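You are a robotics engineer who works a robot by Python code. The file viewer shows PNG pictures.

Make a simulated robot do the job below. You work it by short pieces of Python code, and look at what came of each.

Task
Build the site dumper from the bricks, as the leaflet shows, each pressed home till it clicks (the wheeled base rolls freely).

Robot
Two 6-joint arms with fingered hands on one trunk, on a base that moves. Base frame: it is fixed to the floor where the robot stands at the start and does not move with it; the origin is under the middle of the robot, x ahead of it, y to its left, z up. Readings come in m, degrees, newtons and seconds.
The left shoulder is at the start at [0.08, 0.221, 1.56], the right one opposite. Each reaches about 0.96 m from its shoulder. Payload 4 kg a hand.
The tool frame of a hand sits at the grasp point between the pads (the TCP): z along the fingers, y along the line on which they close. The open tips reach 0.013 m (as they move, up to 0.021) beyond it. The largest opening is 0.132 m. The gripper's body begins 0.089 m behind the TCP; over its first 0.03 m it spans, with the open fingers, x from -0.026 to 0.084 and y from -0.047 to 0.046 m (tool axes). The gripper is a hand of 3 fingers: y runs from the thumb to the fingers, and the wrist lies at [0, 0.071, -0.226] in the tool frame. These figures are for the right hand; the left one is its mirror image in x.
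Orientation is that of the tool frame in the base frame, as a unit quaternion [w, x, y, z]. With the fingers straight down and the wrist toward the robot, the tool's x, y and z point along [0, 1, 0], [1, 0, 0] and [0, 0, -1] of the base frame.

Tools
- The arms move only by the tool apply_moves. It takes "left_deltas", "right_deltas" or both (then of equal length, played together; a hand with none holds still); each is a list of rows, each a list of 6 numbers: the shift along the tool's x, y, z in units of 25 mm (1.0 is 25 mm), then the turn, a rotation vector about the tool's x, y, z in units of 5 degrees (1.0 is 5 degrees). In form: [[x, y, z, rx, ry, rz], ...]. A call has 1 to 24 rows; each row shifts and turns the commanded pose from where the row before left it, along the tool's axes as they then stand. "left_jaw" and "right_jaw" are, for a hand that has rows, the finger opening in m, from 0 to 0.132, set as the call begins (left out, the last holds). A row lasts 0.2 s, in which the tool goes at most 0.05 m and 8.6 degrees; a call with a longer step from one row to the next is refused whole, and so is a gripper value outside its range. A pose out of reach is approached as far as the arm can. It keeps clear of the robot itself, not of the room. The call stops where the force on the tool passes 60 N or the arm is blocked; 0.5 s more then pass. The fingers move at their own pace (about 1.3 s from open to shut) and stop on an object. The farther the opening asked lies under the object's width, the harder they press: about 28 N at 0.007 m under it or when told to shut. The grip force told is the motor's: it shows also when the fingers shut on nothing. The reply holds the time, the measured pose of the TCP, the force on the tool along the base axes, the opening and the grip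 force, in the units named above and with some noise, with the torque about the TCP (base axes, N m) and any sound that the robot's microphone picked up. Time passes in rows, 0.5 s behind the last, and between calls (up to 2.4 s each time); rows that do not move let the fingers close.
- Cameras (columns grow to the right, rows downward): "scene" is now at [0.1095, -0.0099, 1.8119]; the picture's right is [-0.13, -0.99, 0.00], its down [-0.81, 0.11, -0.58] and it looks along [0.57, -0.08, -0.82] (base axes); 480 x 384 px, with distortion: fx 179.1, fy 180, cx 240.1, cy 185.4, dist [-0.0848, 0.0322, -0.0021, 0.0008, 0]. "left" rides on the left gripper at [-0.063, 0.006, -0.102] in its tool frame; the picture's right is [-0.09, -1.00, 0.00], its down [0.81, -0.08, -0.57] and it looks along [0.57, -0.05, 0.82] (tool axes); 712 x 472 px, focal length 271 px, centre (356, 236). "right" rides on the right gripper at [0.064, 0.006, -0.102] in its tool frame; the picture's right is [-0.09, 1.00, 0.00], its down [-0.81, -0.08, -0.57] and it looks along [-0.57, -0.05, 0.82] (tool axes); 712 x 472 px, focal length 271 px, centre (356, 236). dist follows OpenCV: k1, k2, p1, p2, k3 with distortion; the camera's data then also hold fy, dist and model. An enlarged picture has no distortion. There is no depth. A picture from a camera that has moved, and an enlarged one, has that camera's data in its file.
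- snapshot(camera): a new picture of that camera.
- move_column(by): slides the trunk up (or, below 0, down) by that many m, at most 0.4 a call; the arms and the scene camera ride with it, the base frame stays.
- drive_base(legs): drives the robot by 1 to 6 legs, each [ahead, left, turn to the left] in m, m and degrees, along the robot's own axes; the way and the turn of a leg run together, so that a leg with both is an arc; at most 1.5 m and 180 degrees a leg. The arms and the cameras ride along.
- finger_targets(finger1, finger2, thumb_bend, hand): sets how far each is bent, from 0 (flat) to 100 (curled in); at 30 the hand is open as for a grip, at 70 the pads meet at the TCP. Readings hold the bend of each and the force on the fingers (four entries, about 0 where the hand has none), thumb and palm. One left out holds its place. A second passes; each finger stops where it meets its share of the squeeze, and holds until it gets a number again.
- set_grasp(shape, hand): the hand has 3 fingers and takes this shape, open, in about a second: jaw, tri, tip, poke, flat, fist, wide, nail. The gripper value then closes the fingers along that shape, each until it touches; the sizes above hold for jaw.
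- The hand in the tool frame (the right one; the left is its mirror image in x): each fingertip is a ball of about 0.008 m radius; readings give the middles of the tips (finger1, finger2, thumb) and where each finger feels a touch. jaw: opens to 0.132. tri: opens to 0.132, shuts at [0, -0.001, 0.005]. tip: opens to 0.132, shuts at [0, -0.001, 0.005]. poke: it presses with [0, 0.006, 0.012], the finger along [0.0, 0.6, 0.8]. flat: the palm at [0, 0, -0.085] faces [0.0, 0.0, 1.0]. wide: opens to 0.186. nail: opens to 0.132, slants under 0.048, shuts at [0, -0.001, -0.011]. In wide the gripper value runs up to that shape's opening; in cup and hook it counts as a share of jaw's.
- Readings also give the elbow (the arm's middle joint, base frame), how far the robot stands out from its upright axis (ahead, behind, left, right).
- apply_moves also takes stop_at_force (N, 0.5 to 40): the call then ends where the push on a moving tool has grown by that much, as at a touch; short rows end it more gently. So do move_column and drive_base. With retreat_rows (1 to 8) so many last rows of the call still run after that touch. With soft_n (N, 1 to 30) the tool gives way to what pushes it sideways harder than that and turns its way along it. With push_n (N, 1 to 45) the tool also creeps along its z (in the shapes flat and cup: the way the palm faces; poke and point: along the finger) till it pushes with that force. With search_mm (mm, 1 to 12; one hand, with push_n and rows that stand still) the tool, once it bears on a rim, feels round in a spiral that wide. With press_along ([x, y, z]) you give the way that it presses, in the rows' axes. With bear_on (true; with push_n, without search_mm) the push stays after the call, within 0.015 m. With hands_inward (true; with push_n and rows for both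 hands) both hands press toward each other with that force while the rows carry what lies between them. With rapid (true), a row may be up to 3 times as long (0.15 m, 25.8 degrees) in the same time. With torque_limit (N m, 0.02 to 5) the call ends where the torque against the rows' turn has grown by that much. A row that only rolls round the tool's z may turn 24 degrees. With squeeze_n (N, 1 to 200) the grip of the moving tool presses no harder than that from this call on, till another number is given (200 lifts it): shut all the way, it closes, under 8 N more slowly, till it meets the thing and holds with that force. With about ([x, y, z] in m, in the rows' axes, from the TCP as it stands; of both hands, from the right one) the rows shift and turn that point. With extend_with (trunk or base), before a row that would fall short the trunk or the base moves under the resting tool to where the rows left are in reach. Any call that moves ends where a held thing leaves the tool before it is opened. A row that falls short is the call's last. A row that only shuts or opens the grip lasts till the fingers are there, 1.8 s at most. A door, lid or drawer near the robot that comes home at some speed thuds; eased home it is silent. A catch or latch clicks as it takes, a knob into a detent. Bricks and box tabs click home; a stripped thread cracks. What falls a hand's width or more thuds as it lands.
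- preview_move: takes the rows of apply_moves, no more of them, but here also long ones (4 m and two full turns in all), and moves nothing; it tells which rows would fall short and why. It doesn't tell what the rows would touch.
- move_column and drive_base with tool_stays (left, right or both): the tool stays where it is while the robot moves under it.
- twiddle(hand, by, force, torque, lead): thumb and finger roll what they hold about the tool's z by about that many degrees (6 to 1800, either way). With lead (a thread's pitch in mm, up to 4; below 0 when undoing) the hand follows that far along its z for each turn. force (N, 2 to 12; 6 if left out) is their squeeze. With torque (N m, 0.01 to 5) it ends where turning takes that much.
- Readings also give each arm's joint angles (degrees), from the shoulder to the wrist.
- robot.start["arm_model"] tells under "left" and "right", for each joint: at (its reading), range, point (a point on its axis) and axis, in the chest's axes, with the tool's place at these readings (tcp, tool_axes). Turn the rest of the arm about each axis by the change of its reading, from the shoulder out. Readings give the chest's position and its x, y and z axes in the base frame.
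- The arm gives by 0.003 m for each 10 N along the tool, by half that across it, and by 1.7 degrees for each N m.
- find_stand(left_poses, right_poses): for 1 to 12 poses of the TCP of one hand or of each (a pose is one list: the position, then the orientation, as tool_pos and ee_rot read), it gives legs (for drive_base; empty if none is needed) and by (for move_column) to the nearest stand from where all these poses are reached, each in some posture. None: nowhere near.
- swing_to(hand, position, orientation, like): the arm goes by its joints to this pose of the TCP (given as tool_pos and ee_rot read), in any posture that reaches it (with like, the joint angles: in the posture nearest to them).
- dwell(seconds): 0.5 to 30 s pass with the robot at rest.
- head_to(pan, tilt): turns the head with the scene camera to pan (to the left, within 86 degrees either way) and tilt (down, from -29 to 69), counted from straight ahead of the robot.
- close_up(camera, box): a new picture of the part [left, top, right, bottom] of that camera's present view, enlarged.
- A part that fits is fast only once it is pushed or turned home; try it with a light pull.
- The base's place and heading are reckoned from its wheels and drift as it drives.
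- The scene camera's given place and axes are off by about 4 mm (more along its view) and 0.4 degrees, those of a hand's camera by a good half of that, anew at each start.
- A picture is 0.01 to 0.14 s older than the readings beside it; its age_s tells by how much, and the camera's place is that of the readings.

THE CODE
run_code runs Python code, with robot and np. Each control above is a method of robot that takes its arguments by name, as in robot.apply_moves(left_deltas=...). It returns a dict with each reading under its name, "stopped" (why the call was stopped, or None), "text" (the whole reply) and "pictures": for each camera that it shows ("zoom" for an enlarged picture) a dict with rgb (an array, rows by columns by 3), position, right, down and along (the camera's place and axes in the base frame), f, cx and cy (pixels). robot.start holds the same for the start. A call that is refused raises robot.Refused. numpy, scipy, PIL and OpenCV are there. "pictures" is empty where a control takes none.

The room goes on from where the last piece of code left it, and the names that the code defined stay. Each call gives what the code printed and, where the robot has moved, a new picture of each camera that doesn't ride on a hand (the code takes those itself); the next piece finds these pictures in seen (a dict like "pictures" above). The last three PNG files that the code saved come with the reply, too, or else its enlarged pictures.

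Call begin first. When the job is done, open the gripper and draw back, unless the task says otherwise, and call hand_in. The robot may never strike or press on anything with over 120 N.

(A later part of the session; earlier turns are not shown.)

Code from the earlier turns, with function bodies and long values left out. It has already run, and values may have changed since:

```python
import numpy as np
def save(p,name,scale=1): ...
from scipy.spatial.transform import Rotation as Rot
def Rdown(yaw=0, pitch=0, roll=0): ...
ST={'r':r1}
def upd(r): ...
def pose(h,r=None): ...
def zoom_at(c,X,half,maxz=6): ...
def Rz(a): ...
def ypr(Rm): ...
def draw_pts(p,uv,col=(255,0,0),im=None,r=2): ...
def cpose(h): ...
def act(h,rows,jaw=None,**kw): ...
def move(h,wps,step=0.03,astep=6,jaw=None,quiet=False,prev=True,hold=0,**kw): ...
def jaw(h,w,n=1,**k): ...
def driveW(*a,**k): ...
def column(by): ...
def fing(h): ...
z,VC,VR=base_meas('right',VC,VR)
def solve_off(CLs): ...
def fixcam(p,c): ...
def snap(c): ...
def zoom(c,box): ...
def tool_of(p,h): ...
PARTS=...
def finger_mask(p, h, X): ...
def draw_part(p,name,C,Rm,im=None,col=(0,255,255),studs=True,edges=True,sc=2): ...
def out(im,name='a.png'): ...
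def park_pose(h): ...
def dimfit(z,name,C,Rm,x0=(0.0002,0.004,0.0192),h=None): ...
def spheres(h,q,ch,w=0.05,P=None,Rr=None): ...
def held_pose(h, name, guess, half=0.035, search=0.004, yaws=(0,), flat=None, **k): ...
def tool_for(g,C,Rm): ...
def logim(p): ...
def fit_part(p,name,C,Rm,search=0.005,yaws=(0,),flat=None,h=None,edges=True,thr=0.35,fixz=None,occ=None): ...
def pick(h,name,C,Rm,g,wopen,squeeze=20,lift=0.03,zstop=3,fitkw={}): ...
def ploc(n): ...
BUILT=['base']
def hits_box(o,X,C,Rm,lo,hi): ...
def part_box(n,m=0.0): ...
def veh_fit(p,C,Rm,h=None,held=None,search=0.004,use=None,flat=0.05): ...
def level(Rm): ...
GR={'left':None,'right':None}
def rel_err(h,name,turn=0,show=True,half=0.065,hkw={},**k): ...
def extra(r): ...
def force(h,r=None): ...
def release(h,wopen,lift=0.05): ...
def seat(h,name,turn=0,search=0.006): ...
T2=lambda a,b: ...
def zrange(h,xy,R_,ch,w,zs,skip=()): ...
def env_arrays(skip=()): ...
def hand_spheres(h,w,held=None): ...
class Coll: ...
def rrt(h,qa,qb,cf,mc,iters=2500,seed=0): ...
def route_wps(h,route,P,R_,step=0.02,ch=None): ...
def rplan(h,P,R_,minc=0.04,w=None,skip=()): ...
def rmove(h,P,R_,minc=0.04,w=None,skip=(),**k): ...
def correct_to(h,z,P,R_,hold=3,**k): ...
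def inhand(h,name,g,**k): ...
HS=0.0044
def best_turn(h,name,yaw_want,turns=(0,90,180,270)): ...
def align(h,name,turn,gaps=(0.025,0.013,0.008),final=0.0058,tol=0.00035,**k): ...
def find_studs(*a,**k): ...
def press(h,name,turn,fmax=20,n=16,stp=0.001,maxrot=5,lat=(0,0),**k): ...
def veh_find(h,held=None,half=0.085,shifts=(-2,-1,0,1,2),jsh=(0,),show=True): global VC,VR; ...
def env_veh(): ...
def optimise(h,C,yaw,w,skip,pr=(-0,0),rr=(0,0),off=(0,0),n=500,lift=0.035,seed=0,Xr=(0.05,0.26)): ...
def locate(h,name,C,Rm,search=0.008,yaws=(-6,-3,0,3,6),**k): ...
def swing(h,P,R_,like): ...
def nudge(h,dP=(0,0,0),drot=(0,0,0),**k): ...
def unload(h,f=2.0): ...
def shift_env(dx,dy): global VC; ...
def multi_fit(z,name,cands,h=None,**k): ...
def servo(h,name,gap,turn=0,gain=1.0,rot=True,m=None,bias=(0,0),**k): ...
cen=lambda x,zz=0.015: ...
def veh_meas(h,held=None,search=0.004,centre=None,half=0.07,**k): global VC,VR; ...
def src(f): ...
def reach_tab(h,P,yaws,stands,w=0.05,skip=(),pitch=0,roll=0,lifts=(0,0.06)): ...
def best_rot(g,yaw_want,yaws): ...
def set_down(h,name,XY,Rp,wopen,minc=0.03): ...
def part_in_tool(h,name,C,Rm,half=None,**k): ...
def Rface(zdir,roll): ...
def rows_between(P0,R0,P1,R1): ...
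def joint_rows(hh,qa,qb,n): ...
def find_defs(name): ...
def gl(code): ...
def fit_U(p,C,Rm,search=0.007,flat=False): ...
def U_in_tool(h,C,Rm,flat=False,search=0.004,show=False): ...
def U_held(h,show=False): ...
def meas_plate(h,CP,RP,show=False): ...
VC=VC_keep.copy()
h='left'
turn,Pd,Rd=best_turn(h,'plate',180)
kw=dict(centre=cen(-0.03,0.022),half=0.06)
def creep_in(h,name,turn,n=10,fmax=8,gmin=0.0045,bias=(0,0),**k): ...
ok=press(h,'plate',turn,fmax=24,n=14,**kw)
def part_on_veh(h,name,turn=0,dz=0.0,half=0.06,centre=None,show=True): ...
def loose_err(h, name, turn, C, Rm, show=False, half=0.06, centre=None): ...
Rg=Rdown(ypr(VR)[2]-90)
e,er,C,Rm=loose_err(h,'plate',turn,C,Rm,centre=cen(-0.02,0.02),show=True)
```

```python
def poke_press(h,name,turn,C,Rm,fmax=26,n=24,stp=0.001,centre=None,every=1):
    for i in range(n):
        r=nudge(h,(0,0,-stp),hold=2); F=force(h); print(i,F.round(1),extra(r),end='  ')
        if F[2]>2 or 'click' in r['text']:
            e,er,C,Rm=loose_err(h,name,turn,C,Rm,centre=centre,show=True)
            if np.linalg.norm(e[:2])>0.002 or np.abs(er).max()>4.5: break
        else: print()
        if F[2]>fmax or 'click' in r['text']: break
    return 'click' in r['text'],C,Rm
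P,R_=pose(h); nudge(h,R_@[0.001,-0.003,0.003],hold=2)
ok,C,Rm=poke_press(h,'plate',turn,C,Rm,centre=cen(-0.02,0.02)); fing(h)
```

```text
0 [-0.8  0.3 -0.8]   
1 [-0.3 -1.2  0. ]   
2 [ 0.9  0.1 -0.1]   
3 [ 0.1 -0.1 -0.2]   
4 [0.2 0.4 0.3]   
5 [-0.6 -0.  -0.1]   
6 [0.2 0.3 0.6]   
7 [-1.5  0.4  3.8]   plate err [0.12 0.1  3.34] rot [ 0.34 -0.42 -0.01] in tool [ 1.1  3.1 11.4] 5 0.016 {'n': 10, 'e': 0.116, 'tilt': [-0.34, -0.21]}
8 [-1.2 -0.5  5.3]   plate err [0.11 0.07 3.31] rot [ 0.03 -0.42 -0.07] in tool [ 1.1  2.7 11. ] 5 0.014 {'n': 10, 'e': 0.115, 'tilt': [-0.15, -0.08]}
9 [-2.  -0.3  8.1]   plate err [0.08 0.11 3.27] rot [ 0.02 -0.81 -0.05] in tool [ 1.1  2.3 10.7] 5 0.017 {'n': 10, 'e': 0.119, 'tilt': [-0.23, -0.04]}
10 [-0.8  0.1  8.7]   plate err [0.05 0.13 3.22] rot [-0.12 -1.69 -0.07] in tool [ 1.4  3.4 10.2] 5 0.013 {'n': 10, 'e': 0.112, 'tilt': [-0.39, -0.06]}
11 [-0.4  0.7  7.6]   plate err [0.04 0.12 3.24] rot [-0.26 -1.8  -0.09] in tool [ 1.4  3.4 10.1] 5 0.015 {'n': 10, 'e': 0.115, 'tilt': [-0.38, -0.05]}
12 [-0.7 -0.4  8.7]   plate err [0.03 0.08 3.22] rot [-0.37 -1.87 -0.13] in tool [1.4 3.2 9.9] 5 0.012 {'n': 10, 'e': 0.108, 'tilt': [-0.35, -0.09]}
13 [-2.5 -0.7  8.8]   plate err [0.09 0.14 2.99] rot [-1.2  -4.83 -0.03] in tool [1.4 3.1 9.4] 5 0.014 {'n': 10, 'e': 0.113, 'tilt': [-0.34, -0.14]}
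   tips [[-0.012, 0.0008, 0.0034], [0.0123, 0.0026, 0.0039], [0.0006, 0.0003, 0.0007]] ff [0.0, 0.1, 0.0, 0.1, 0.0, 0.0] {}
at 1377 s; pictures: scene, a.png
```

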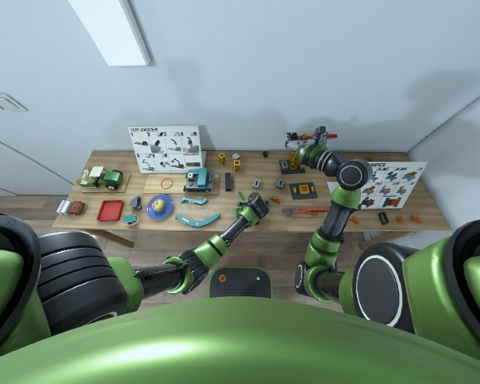

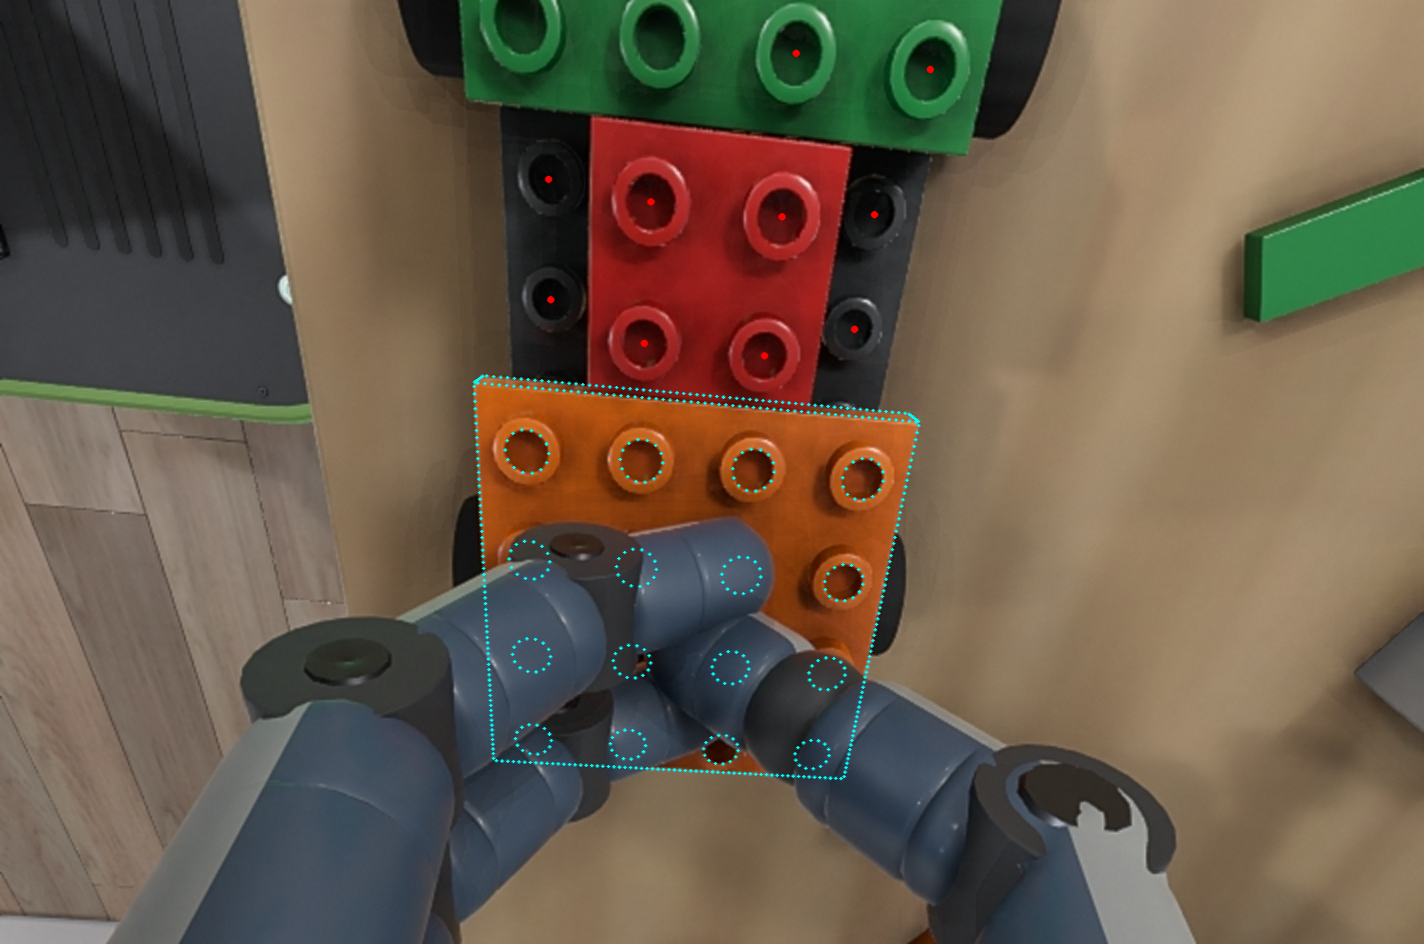

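```python
print(ST['r']['text'][:900])
unload(h); r=nudge(h,(0,0,0.03),step=0.005,hold=2); r=jaw(h,0.07,n=2)
e,er,C,Rm=loose_err(h,'plate',turn,C,Rm,centre=cen(-0.02,0.02),show=True)
```

```text
clock: 1377.4
left_tool_pos: [0.6503, -0.0604, 0.8358]
left_ee_rot: [-0.004, 0.939, -0.344, 0.001]
left_contact_force: [-1.1, -2.3, 8.8]
left_mean force: [-1.3, -1.47, 9.4]
left_moment: [0.05, 0.02, 0.02]
left_grip_width: 0.0
left_grasp_force: 25.4
left_shape: jaw
left_bend: [74.0, 72.0, 72.0]
left_finger forces: [0.0, 0.1, 0.0, 0.1, 0.0, 0.0]
left_fingertips: [[-0.012, 0.0008, 0.0034], [0.0123, 0.0026, 0.0039], [0.0006, 0.0003, 0.0007]]
left_joint angles: [-43.6, 6.5, 0.0, 79.5, -31.8, -58.9, -125.7]
left_elbow: [0.2659, -0.1486, 1.1211]
right_tool_pos: [0.8281, -0.0771, 1.2827]
right_ee_rot: [-0.238, 0.726, 0.372, 0.527]
right_contact_force: [0.0, 0.4, -0.2]
right_mean force: [-0.26, 0.27, -0.25]
right_moment: [-0.02, 0.02, 0.01]
right_grip_width: 0.084
right_grasp_force: 0.0
right_shape: jaw
right_bend: [44.0, 44.0, 44.0]
right_finger forces: [0.0, 0.0, 0.1, 0.0, 0.0, 0.0]
right_finge
unloaded [-0.2  0.4  1.5]
plate err [0.19 0.1  2.45] rot [-1.37 -4.59 -0.09] in tool [ 1.9  3.8 39.7] 16 0.015 {'n': 11, 'e': 0.07, 'tilt': [-0.38, -0.36]}
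at 1383 s; pictures: scene, a.png
```

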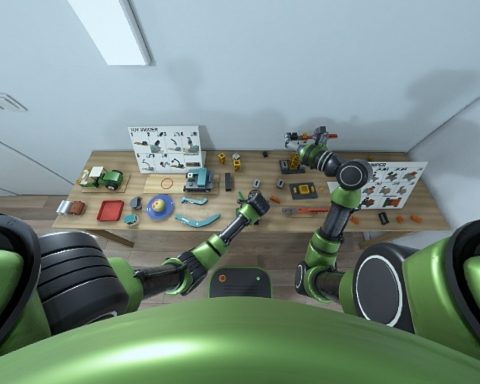

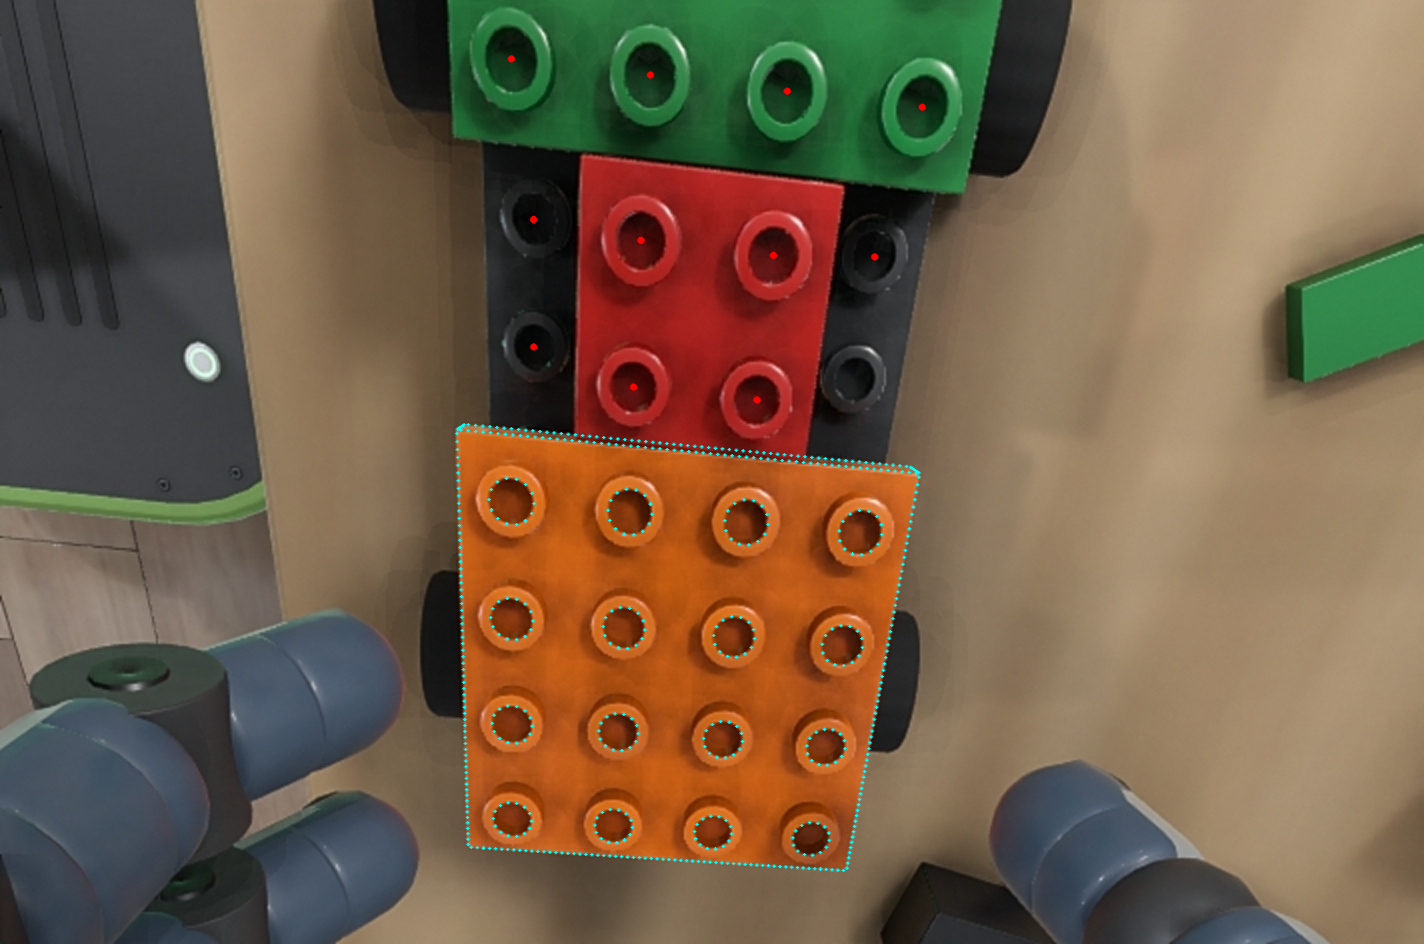

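```python
r=nudge(h,(0,0,0.025),step=0.01,hold=1)
r=upd(robot.set_grasp(shape='poke',hand=h)); print(r['text'][:700]); fing(h)
save(snap(h),'r.png',2)
```

```text
clock: 1385.8
left_tool_pos: [0.6497, -0.0595, 0.8897]
left_ee_rot: [-0.001, 0.939, -0.343, 0.001]
left_contact_force: [0.3, 0.2, -0.3]
left_moment: [-0.02, -0.03, -0.02]
left_grip_width: 0.0002
left_grasp_force: 0.0
left_shape: poke
left_bend: [75.0, 75.0, 73.0]
left_finger forces: [0.1, 0.0, 0.1, 0.0, 0.1, 0.1]
left_fingertips: [[-0.0119, 0.0127, -0.0213], [0.0119, 0.0134, -0.0217], [0.0014, 0.0257, -0.0123]]
left_joint angles: [-43.6, 5.4, 0.0, 90.1, -29.2, -67.2, -131.2]
left_elbow: [0.2626, -0.15, 1.1228]
right_tool_pos: [0.8286, -0.0767, 1.2824]
right_ee_rot: [-0.238, 0.726, 0.372, 0.527]
right_contact_force: [-1.1, -0.6, 0.7]
right_moment: [0.03, -0.03, -0.01]
right_grip_width: 0.084

   tips [[-0.0119, 0.0127, -0.0213], [0.0119, 0.0134, -0.0217], [0.0014, 0.0257, -0.0123]] ff [0.1, 0.0, 0.1, 0.0, 0.1, 0.1] {}
at 1386 s; pictures: scene, r.png
```

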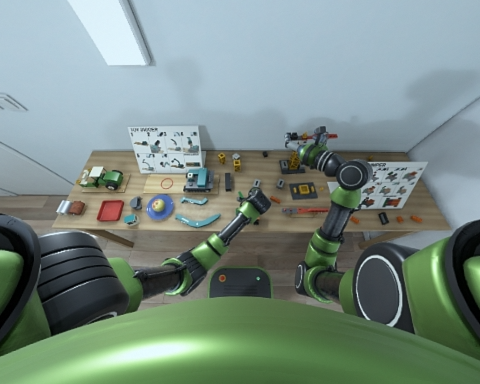

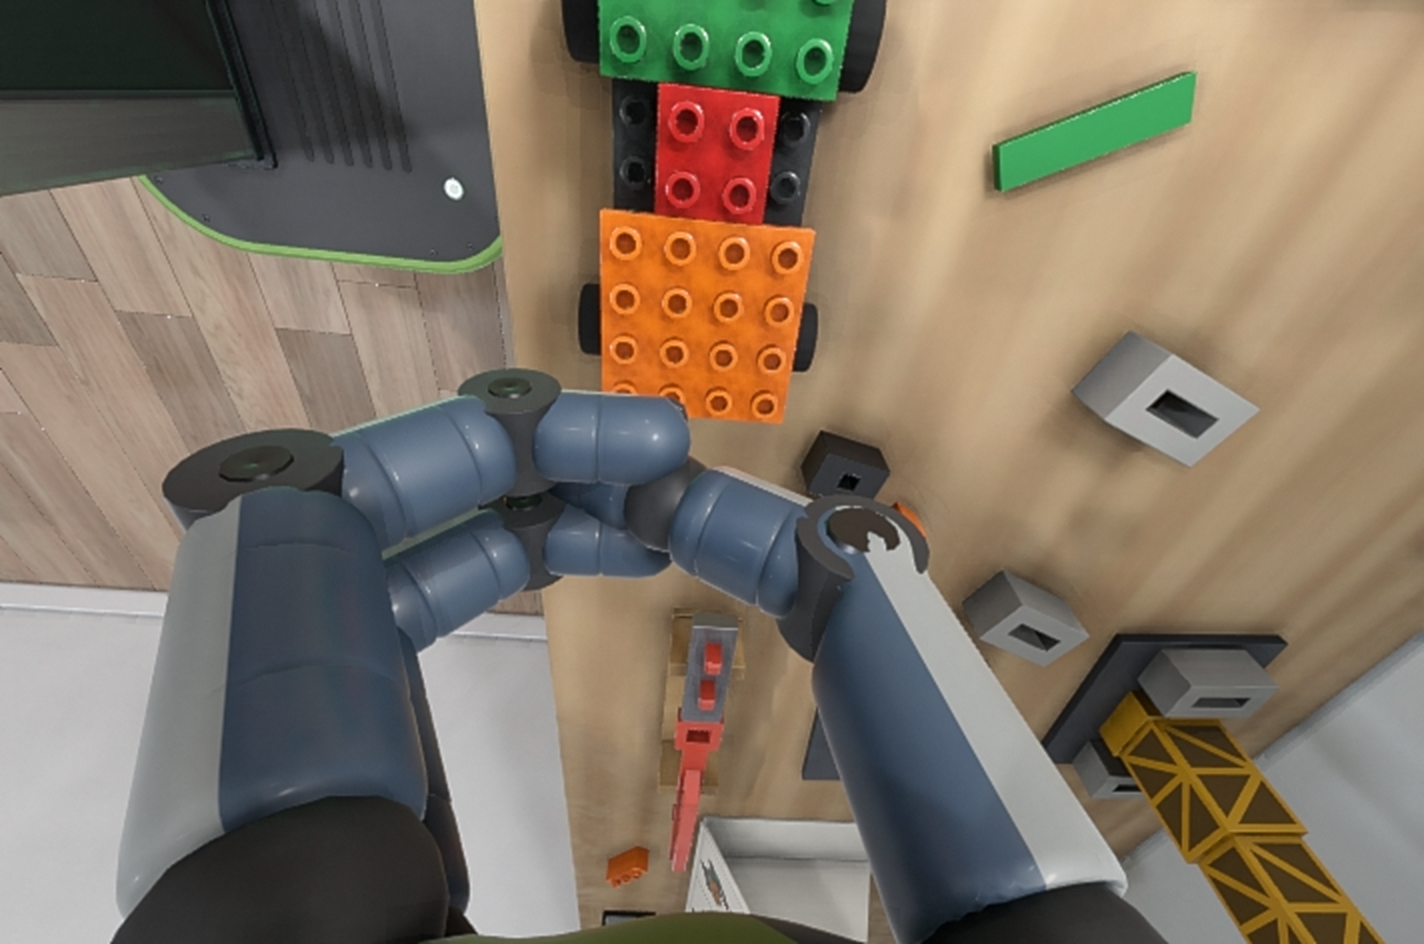

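```python
r=upd(robot.dwell(seconds=1.5)); fing(h); print(r['left_bend'],r['left_grip_width'],r['left_grasp_force'])
r=jaw(h,0.132,n=6); fing(h); print(r['left_bend'],r['left_grip_width'],r['left_grasp_force'],r['left_shape'])
save(snap(h),'r.png',2)
```

```text
tips [[-0.0119, 0.0127, -0.0213], [0.0119, 0.0134, -0.0217], [-0.0006, 0.026, -0.0126]] ff [0.0, 0.0, 0.1, 0.1, 0.0, 0.0] {}
[75.0, 75.0, 75.0] 0.0002 0.1
   tips [[-0.0119, 0.0127, -0.0213], [0.0119, 0.0134, -0.0217], [-0.0006, 0.026, -0.0126]] ff [0.0, 0.0, 0.1, 0.1, 0.0, 0.0] {}
[75.0, 75.0, 75.0] 0.0002 0.0 poke
at 1389 s; pictures: scene, r.png
```

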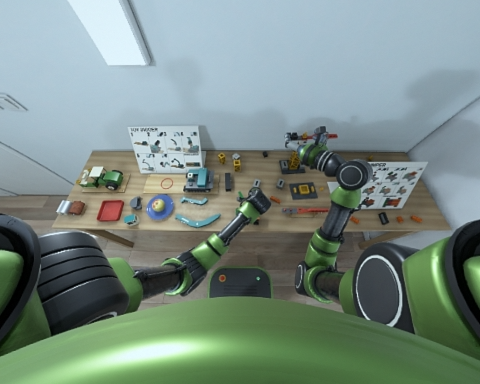

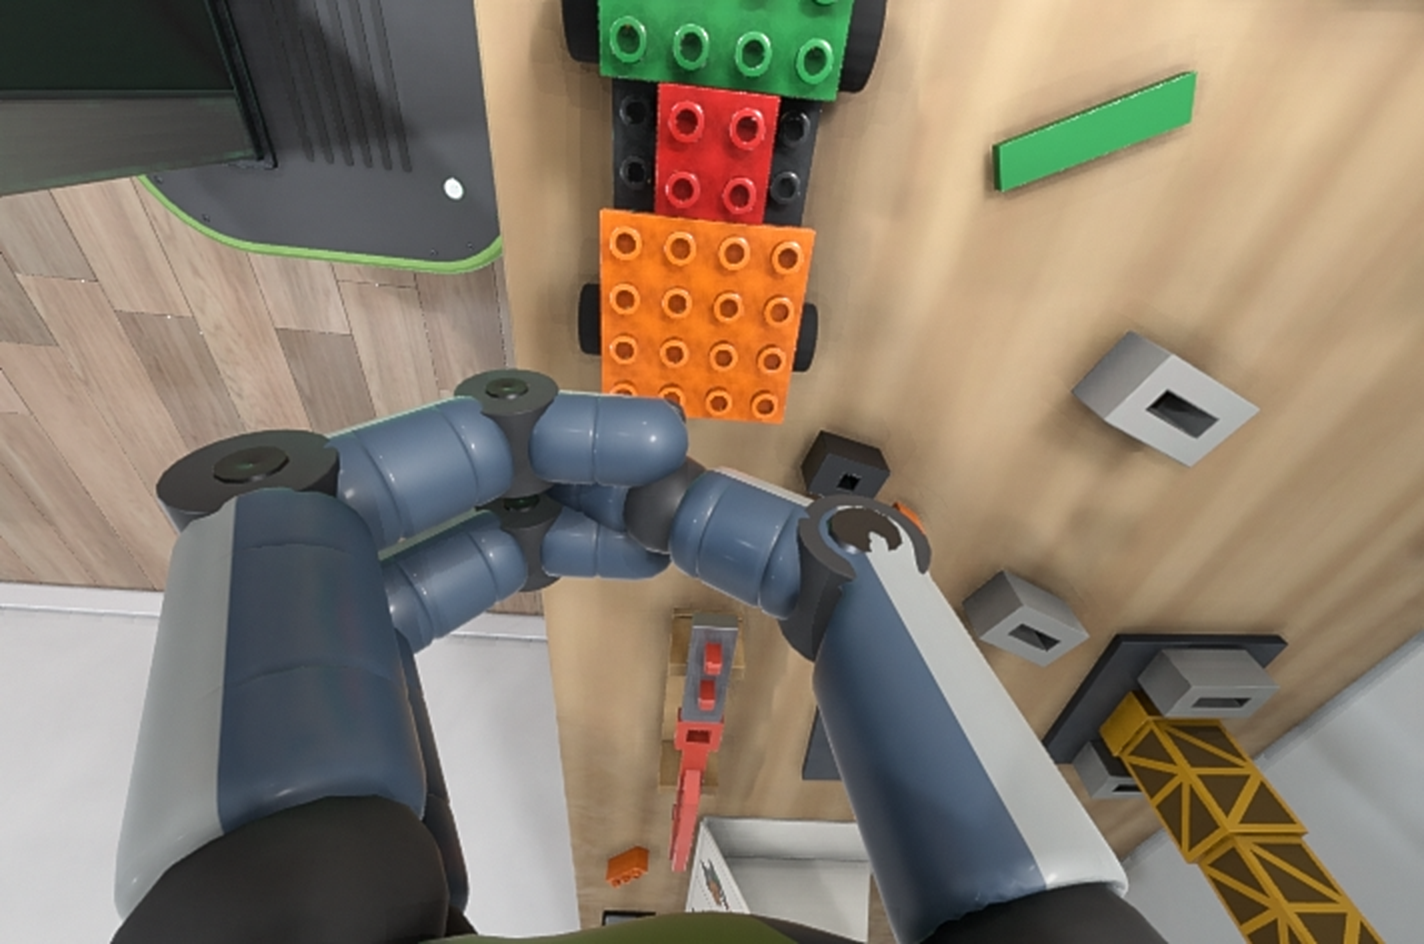

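```python
r=upd(robot.set_grasp(shape='jaw',hand=h)); r=upd(robot.dwell(seconds=1)); fing(h); print(r['left_bend'])
r=upd(robot.finger_targets(thumb_bend=60,hand=h)); r=upd(robot.dwell(seconds=1)); fing(h); print(r['left_bend'])
save(snap(h),'r.png',2)
```

```text
tips [[-0.0122, 0.074, 0.0051], [0.0117, 0.0742, 0.0049], [-0.0002, -0.0751, 0.0036]] ff [0.0, 0.0, 0.1, 0.0, 0.0, 0.0] {}
[30.0, 30.0, 28.0]
   tips [[-0.0122, 0.074, 0.0051], [0.0117, 0.0742, 0.0049], [0.0001, -0.026, 0.0051]] ff [0.0, 0.0, 0.0, 0.1, 0.0, 0.1] {}
[30.0, 30.0, 61.0]
at 1393 s; pictures: scene, r.png
```

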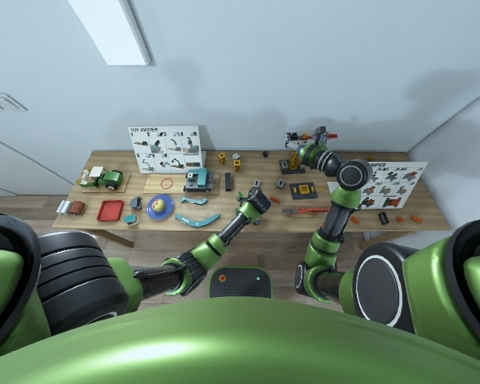

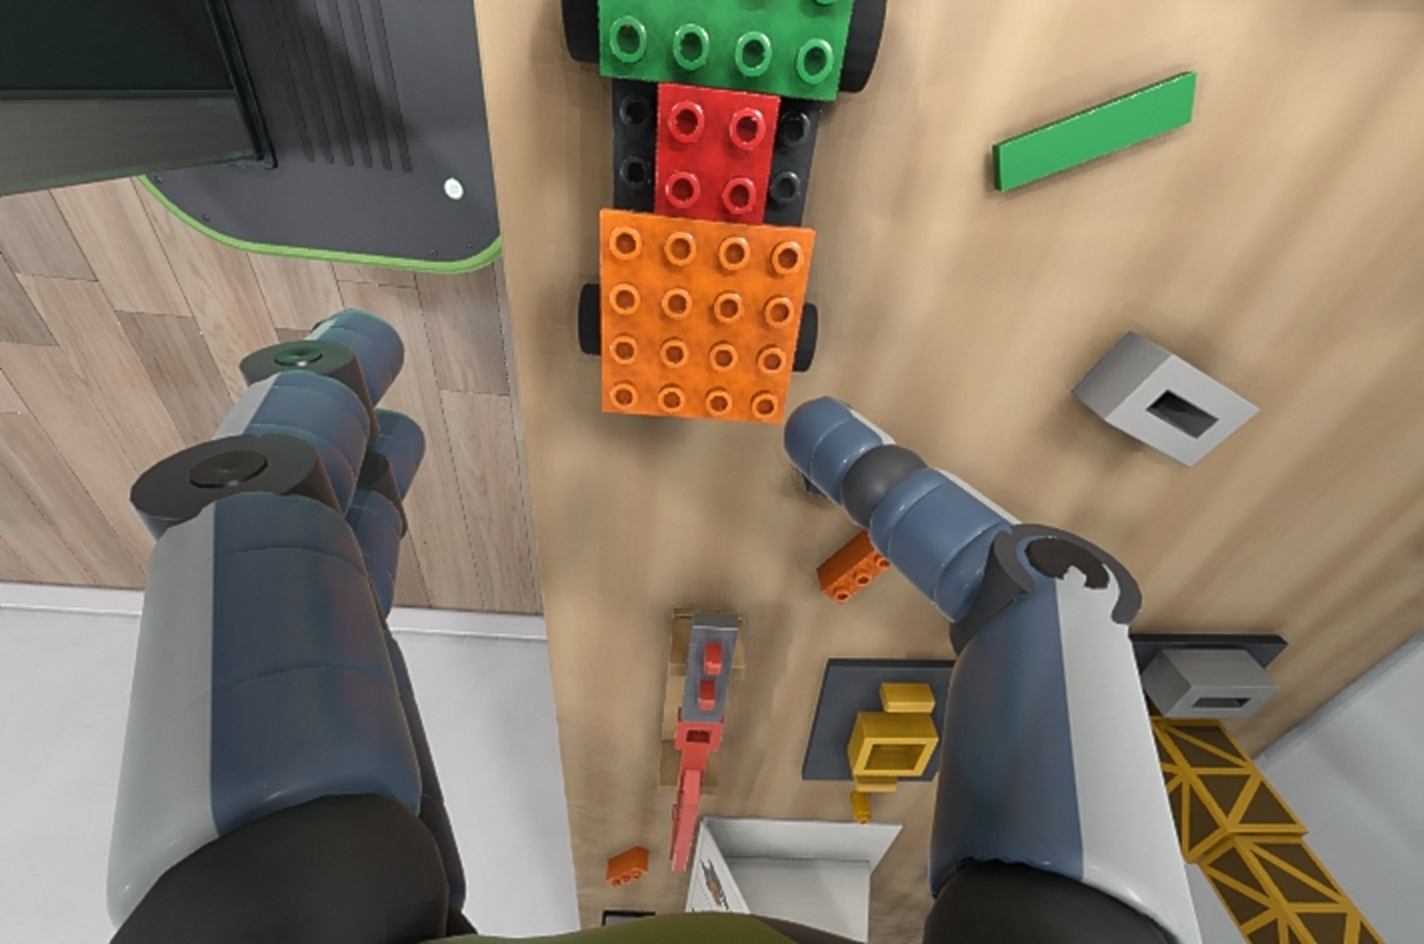

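```python
def thumb_to(h,name,turn,C,Rm,off,yaw,dz=0.004,centre=None,tipz=0.0105):
    # bring the thumb pad centre over the point off (part centre, vehicle axes)
    for it,hz in enumerate((dz+0.012,dz,dz)):
        tip=np.array(ST['r'][h+'_fingertips'][2]); Rg=Rdown(yaw); Pg=C+level(VR)@np.r_[off,0]+[0,0,tipz+hz]-Rg@tip
        if it==0: r=move(h,[(Pg,Rg)],step=0.008,hold=3,stop_at_force=3,quiet=True)
        else:
            P,R_=pose(h); d=Pg-P
            if it==2 and np.linalg.norm(d[:2])<0.0007: break
            r=nudge(h,d*[0.8,0.8,1],step=0.004,hold=3,stop_at_force=3)
        if r['stopped']: print(r['stopped']); break
        e,er,C,Rm=loose_err(h,name,turn,C,Rm,centre=centre,show=True)
    P,R_=pose(h); print('thumb over',(VR.T@(P+R_@tip-C)*1000).round(1)); return C,Rm
e,er,C,Rm=loose_err(h,'plate',turn,C,Rm,centre=cen(-0.02,0.02))
C,Rm=thumb_to(h,'plate',turn,C,Rm,(0.0012,-0.002),ypr(VR)[2]-90,dz=0.002,centre=cen(-0.02,0.02))
```

```text
plate err [ 0.2  -0.01  2.7 ] rot [-1.47 -4.86 -0.18] in tool [ 1.7  2.8 64.2] 16 0.012 {'n': 12, 'e': 0.096, 'tilt': [-0.36, -0.13]}
plate err [0.08 0.11 2.66] rot [-1.25 -4.63 -0.13] in tool [ -1.2 -27.7  29.9] 13 0.013 {'n': 10, 'e': 0.086, 'tilt': [-0.45, -0.31]}
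plate err [0.1  0.28 2.42] rot [-1.07 -4.66 -0.04] in tool [ -1.2 -29.   18. ] 12 0.019 {'n': 9, 'e': 0.099, 'tilt': [-0.51, -0.23]}
plate err [0.09 0.15 2.8 ] rot [-1.21 -4.75 -0.14] in tool [  0.3 -27.   15.3] 11 0.02 {'n': 10, 'e': 0.098, 'tilt': [-0.5, -0.22]}
thumb over [ 0.2 -0.7 10.6]
at 1398 s; pictures: scene, a.png
```

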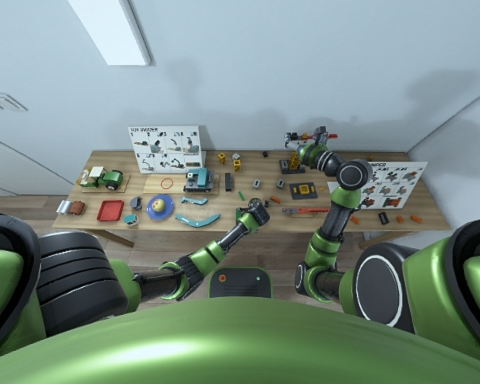

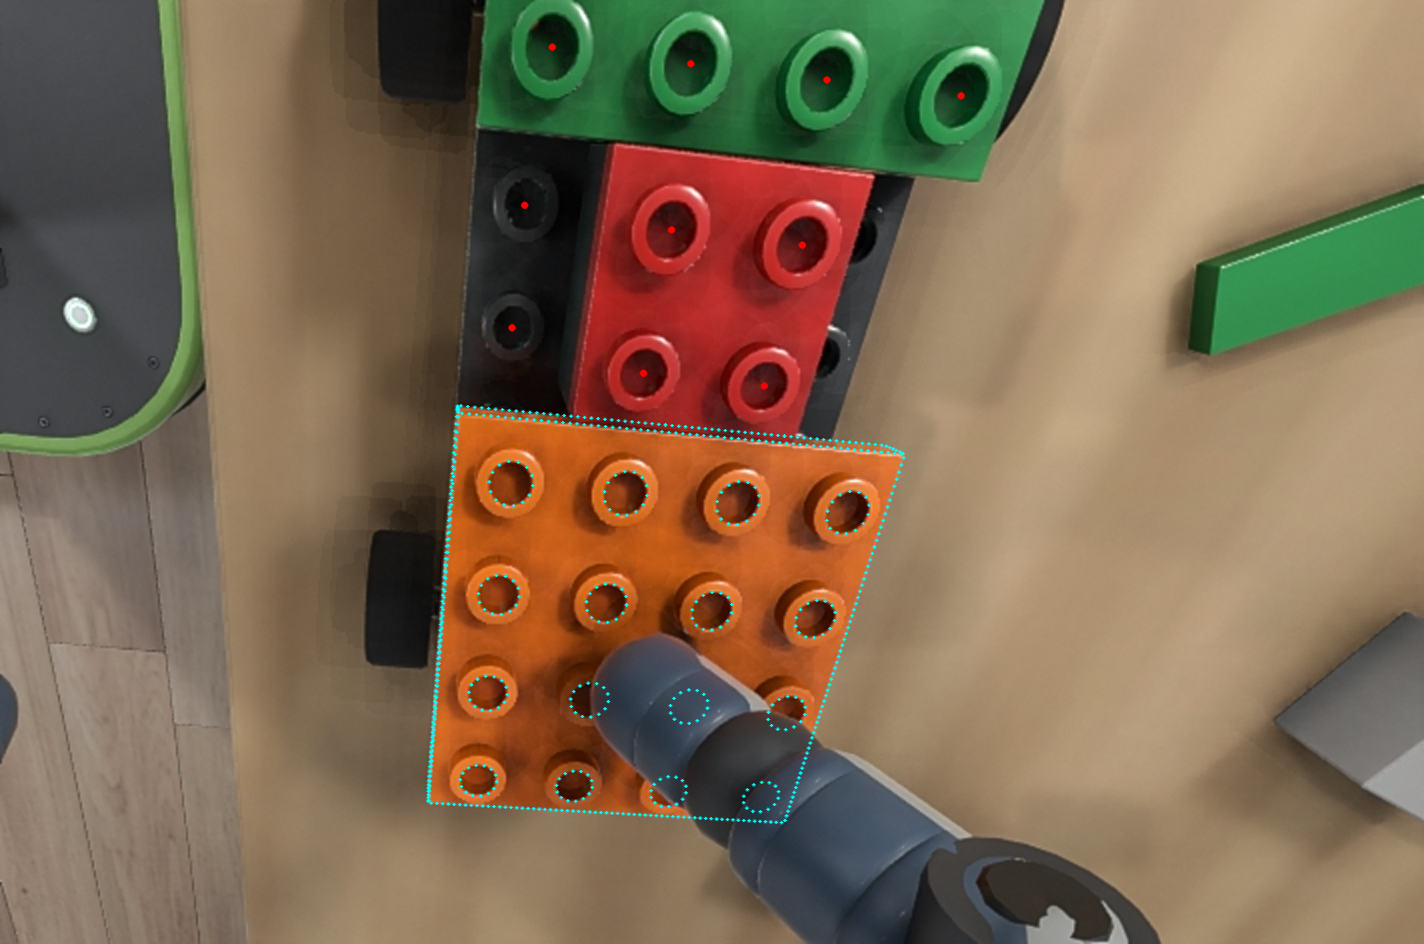

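```python
nudge(h,level(VR)@[0.001,-0.0012,0],hold=2)
ok,C,Rm=poke_press(h,'plate',turn,C,Rm,centre=cen(-0.02,0.02),n=7); fing(h)
```

```text
0 [ 0.1 -0.   1. ]   
1 [-0.1 -0.2  0.4]   
2 [0.3 0.1 0.9]   
3 [ 0.3  0.6 -0.7]   
4 [-0.4  0.7  0.1]   
5 [-0.2  0.2  0.5]   
6 [-1.  -0.1  0.8]   
   tips [[-0.0122, 0.074, 0.0051], [0.0117, 0.0742, 0.0049], [0.0005, -0.0276, 0.0025]] ff [0.1, 0.0, 0.0, 0.0, 1.7, 0.0] {'left_touch': [None, None, [-0.0022, -0.0333, 0.011]]}
at 1405 s; pictures: scene
```

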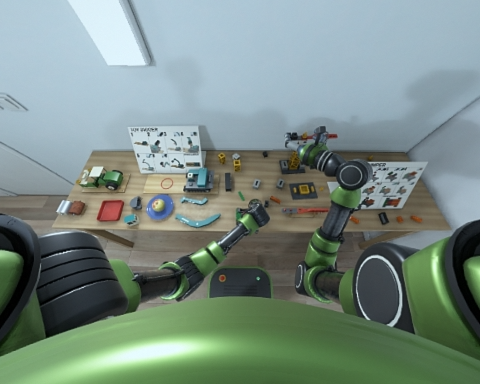

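```python
e,er,C,Rm=loose_err(h,'plate',turn,C,Rm,centre=cen(-0.02,0.02),show=True)
for k in range(3):
    ok,C,Rm=poke_press(h,'plate',turn,C,Rm,centre=cen(-0.02,0.02),n=2); fing(h)
    if ok: break
```

```text
plate err [0.09 0.14 2.87] rot [-1.09 -4.64 -0.13] in tool [  1.8 -27.   11.6] 10 0.021 {'n': 10, 'e': 0.086, 'tilt': [-0.54, -0.22]}
0 [ 3.5 -0.7  9.6]   plate err [ 0.46 -3.73  0.46] rot [-1.28 -3.42 -1.64] in tool [  1.8 -27.2   9.6] 11 0.025 {'n': 10, 'e': 0.1, 'tilt': [-0.47, -0.09]}
   tips [[-0.0122, 0.074, 0.0051], [0.0117, 0.0742, 0.0049], [0.0001, -0.0226, 0.0069]] ff [0.1, 0.0, 0.0, 0.0, 9.2, 0.0] {'left_touch': [None, None, [0.0041, -0.0243, 0.0168]]}
0 [-0.7 -0.4  2.8]   plate err [0.11 0.19 2.47] rot [-0.77 -3.45 -0.11] in tool [  1.2 -30.    9. ] 11 0.024 {'n': 10, 'e': 0.097, 'tilt': [-0.52, -0.16]}
1 [-0.7 -0.3  5.4]   plate err [0.11 0.08 2.6 ] rot [-0.95 -3.4  -0.15] in tool [  1.2 -29.4   8.8] 11 0.028 {'n': 10, 'e': 0.088, 'tilt': [-0.43, -0.12]}
   tips [[-0.0122, 0.074, 0.0051], [0.0117, 0.0742, 0.0049], [0.0, -0.0276, 0.0031]] ff [0.1, 0.1, 0.0, 0.0, 5.5, 0.1] {'left_touch': [None, None, [0.0026, -0.0307, 0.0128]]}
0 [-0.9 -0.3  6.7]   plate err [0.07 0.12 2.53] rot [-0.83 -3.26 -0.14] in tool [  1.2 -28.7   8.6] 11 0.027 {'n': 10, 'e': 0.1, 'tilt': [-0.5, -0.14]}
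1 [-0.5  0.1  9.2]   plate err [0.07 0.11 2.53] rot [-0.75 -3.27 -0.12] in tool [  1.2 -28.5   8.4] 11 0.028 {'n': 10, 'e': 0.109, 'tilt': [-0.51, -0.19]}
   tips [[-0.0122, 0.074, 0.0051], [0.0117, 0.0742, 0.0049], [-0.0004, -0.0276, 0.0024]] ff [0.0, 0.1, 0.1, 0.0, 9.5, 0.0] {'left_touch': [None, None, [0.0028, -0.0294, 0.0126]]}
at 1411 s; pictures: scene, a.png
```

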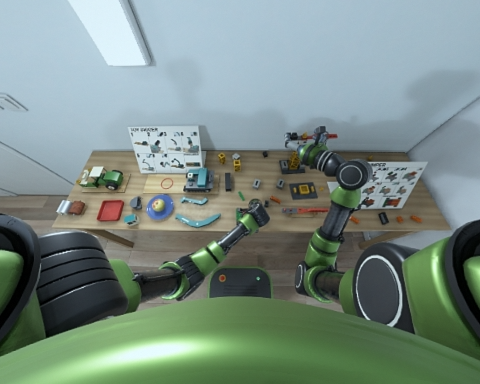

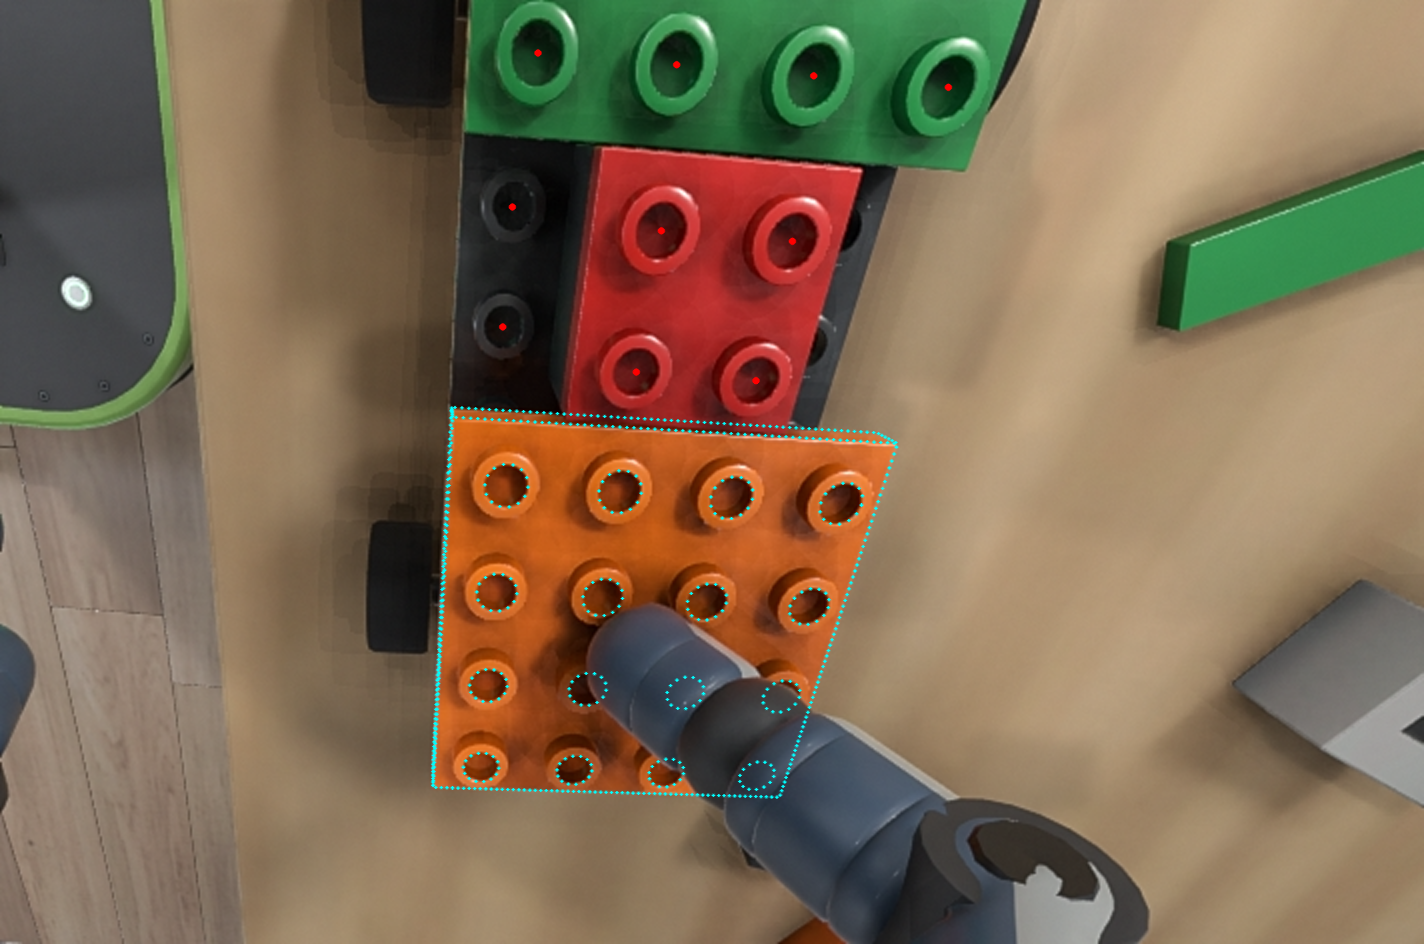

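```python
print(VC,ypr(VR))
for k in range(5):
    ok,C,Rm=poke_press(h,'plate',turn,C,Rm,centre=cen(-0.02,0.02),n=2); fing(h)
    if ok or force(h)[2]>26: break
```

```text
[ 0.3741 -0.5055  0.795 ] [ -0.51  -0.19 -88.28]
0 [ 0.5 -0.3  8. ]   plate err [0.1  0.14 2.47] rot [-0.8  -3.26 -0.09] in tool [  1.2 -29.2   8.4] 11 0.026 {'n': 10, 'e': 0.094, 'tilt': [-0.57, -0.22]}
1 [ 1.  -0.2 10.3]   plate err [0.11 0.14 2.52] rot [-0.82 -3.21 -0.09] in tool [  1.3 -29.4   8.4] 11 0.024 {'n': 10, 'e': 0.094, 'tilt': [-0.53, -0.06]}
   tips [[-0.0122, 0.074, 0.0051], [0.0117, 0.0742, 0.0049], [0.0001, -0.0283, 0.0029]] ff [0.0, 0.0, 0.0, 0.0, 11.4, 0.0] {'left_touch': [None, None, [0.0029, -0.0301, 0.0119]]}
0 [-0.  -0.1 12.2]   plate err [0.09 0.15 2.35] rot [-0.79 -2.83 -0.09] in tool [  1.2 -28.7   8.1] 11 0.024 {'n': 10, 'e': 0.099, 'tilt': [-0.6, -0.15]}
1 [ 0.2  0.3 15.5]   plate err [0.06 0.12 2.38] rot [-0.81 -2.73 -0.11] in tool [  1.2 -28.5   8. ] 11 0.025 {'n': 10, 'e': 0.101, 'tilt': [-0.53, -0.19]}
   tips [[-0.0122, 0.074, 0.0051], [0.0117, 0.0742, 0.0049], [0.0005, -0.027, 0.0032]] ff [0.1, 0.1, 0.0, 0.0, 15.7, 0.0] {'left_touch': [None, None, [0.0021, -0.0299, 0.013]]}
0 [ 0.3  0.8 16.4]   plate err [0.07 0.14 2.38] rot [-0.71 -2.57 -0.08] in tool [  1.3 -28.2   7.9] 11 0.025 {'n': 10, 'e': 0.094, 'tilt': [-0.63, -0.11]}
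1 [-0.  -0.3 17. ]   plate err [0.03 0.21 1.92] rot [-0.94 -0.75 -0.04] in tool [  1.2 -28.6   7.6] 11 0.024 {'n': 10, 'e': 0.095, 'tilt': [-0.65, -0.16]}
   tips [[-0.0122, 0.074, 0.0051], [0.0117, 0.0742, 0.0049], [0.0001, -0.0271, 0.0025]] ff [0.1, 0.0, 0.1, 0.0, 18.8, 0.0] {'left_touch': [None, None, [0.001, -0.0284, 0.0117]]}
0 [-0.6 -0.  18.9]   plate err [0.01 0.14 1.99] rot [-1.1  -0.72 -0.08] in tool [  1.2 -28.2   7.5] 11 0.028 {'n': 10, 'e': 0.09, 'tilt': [-0.57, -0.13]}
1 [ 0.8 -0.1 19. ]   plate err [0.02 0.09 1.24] rot [-2.22 -0.33 -0.1 ] in tool [  1.2 -28.5   7.4] 11 0.028 {'n': 10, 'e': 0.101, 'tilt': [-0.54, -0.25]}
   tips [[-0.0122, 0.074, 0.0051], [0.0117, 0.0742, 0.0049], [0.0001, -0.0271, 0.0025]] ff [0.0, 0.1, 0.0, 0.1, 20.3, 0.1] {'left_touch': [None, None, [-0.0001, -0.0289, 0.0113]]}
0 [ 0.7 -0.6 20.6]   plate err [0.01 0.1  1.3 ] rot [-2.26 -0.36 -0.08] in tool [  1.2 -28.1   7.3] 11 0.022 {'n': 10, 'e': 0.096, 'tilt': [-0.51, -0.18]}
1 [ 0.8 -0.1 23.7]   plate err [0.03 0.06 1.4 ] rot [-2.27 -0.41 -0.1 ] in tool [  1.2 -28.    7.2] 11 0.023 {'n': 10, 'e': 0.097, 'tilt': [-0.4, -0.1]}
   tips [[-0.0122, 0.074, 0.0051], [0.0117, 0.0742, 0.0049], [0.0, -0.0262, 0.0019]] ff [0.0, 0.1, 0.0, 0.1, 23.8, 0.0] {'left_touch': [None, None, [-0.0001, -0.0284, 0.0117]]}
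at 1418 s; pictures: scene, a.png
```

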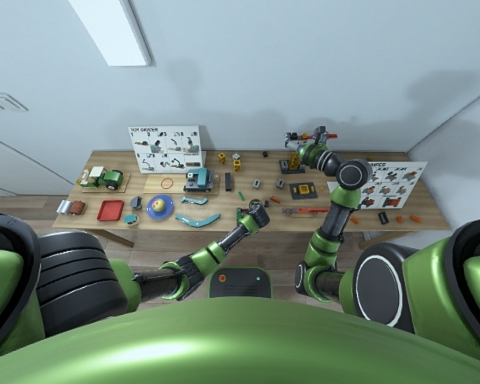

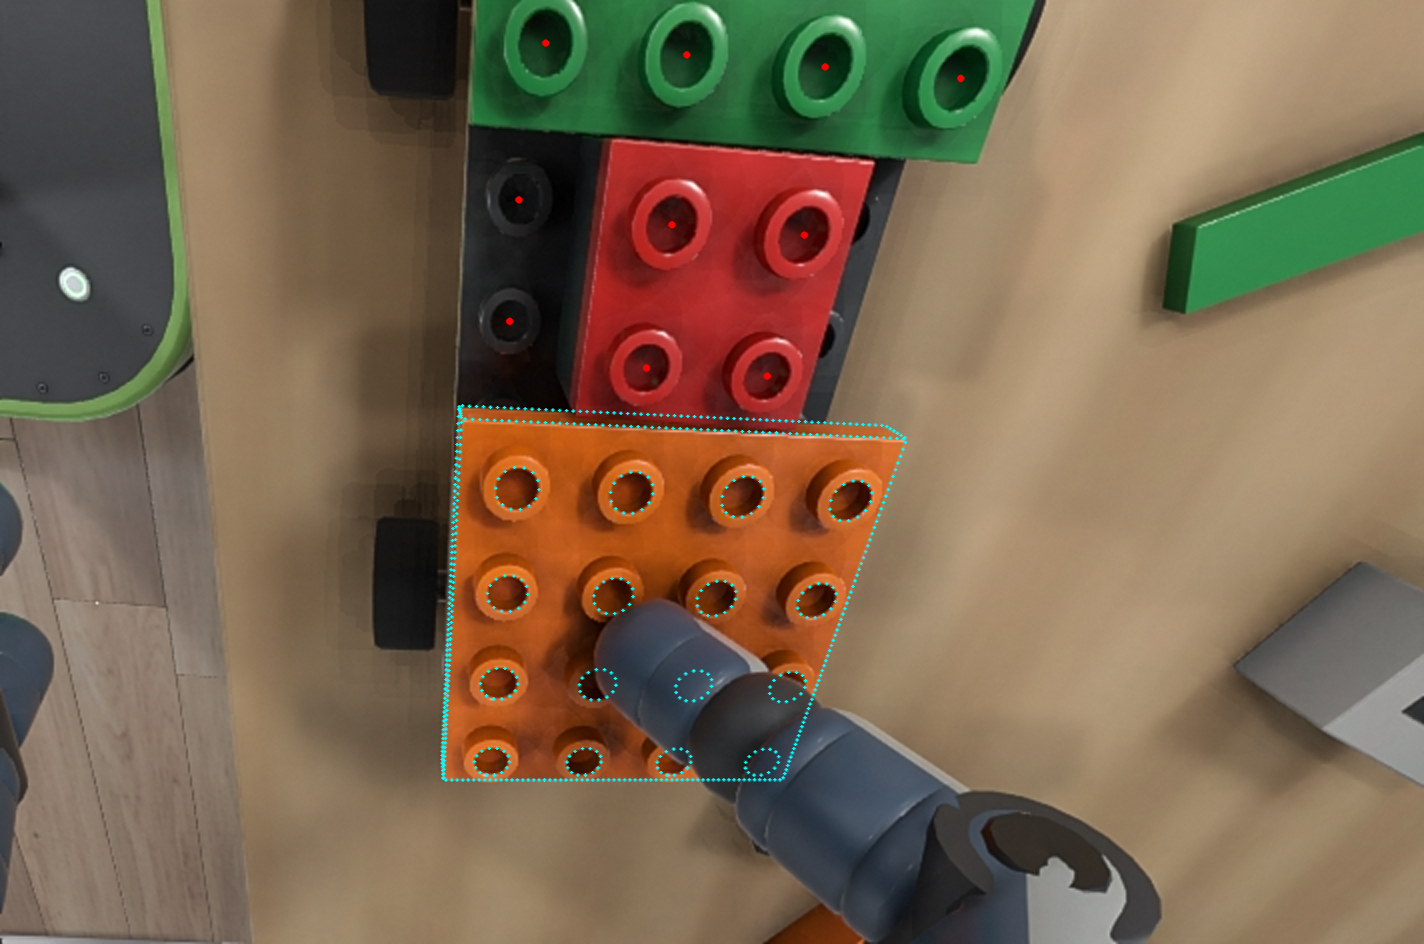

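```python
ok,C,Rm=poke_press(h,'plate',turn,C,Rm,centre=cen(-0.02,0.02),n=6,fmax=33); fing(h); print(ok)
```

```text
0 [-0.1 -0.1 21.8] heard: click  plate err [-0.01  0.29 -0.42] rot [ 0.24  0.28 -0.02] in tool [  1.1 -27.9   7.2] 11 0.029 {'n': 9, 'e': 0.093, 'tilt': [-0.46, -0.16]}
   tips [[-0.0122, 0.074, 0.0051], [0.0117, 0.0742, 0.0049], [0.0, -0.0262, 0.0019]] ff [0.0, 0.0, 0.0, 0.1, 24.3, 0.0] {'left_touch': [None, None, [-0.0031, -0.0296, 0.012]]}
True
at 1419 s; pictures: scene, a.png
```

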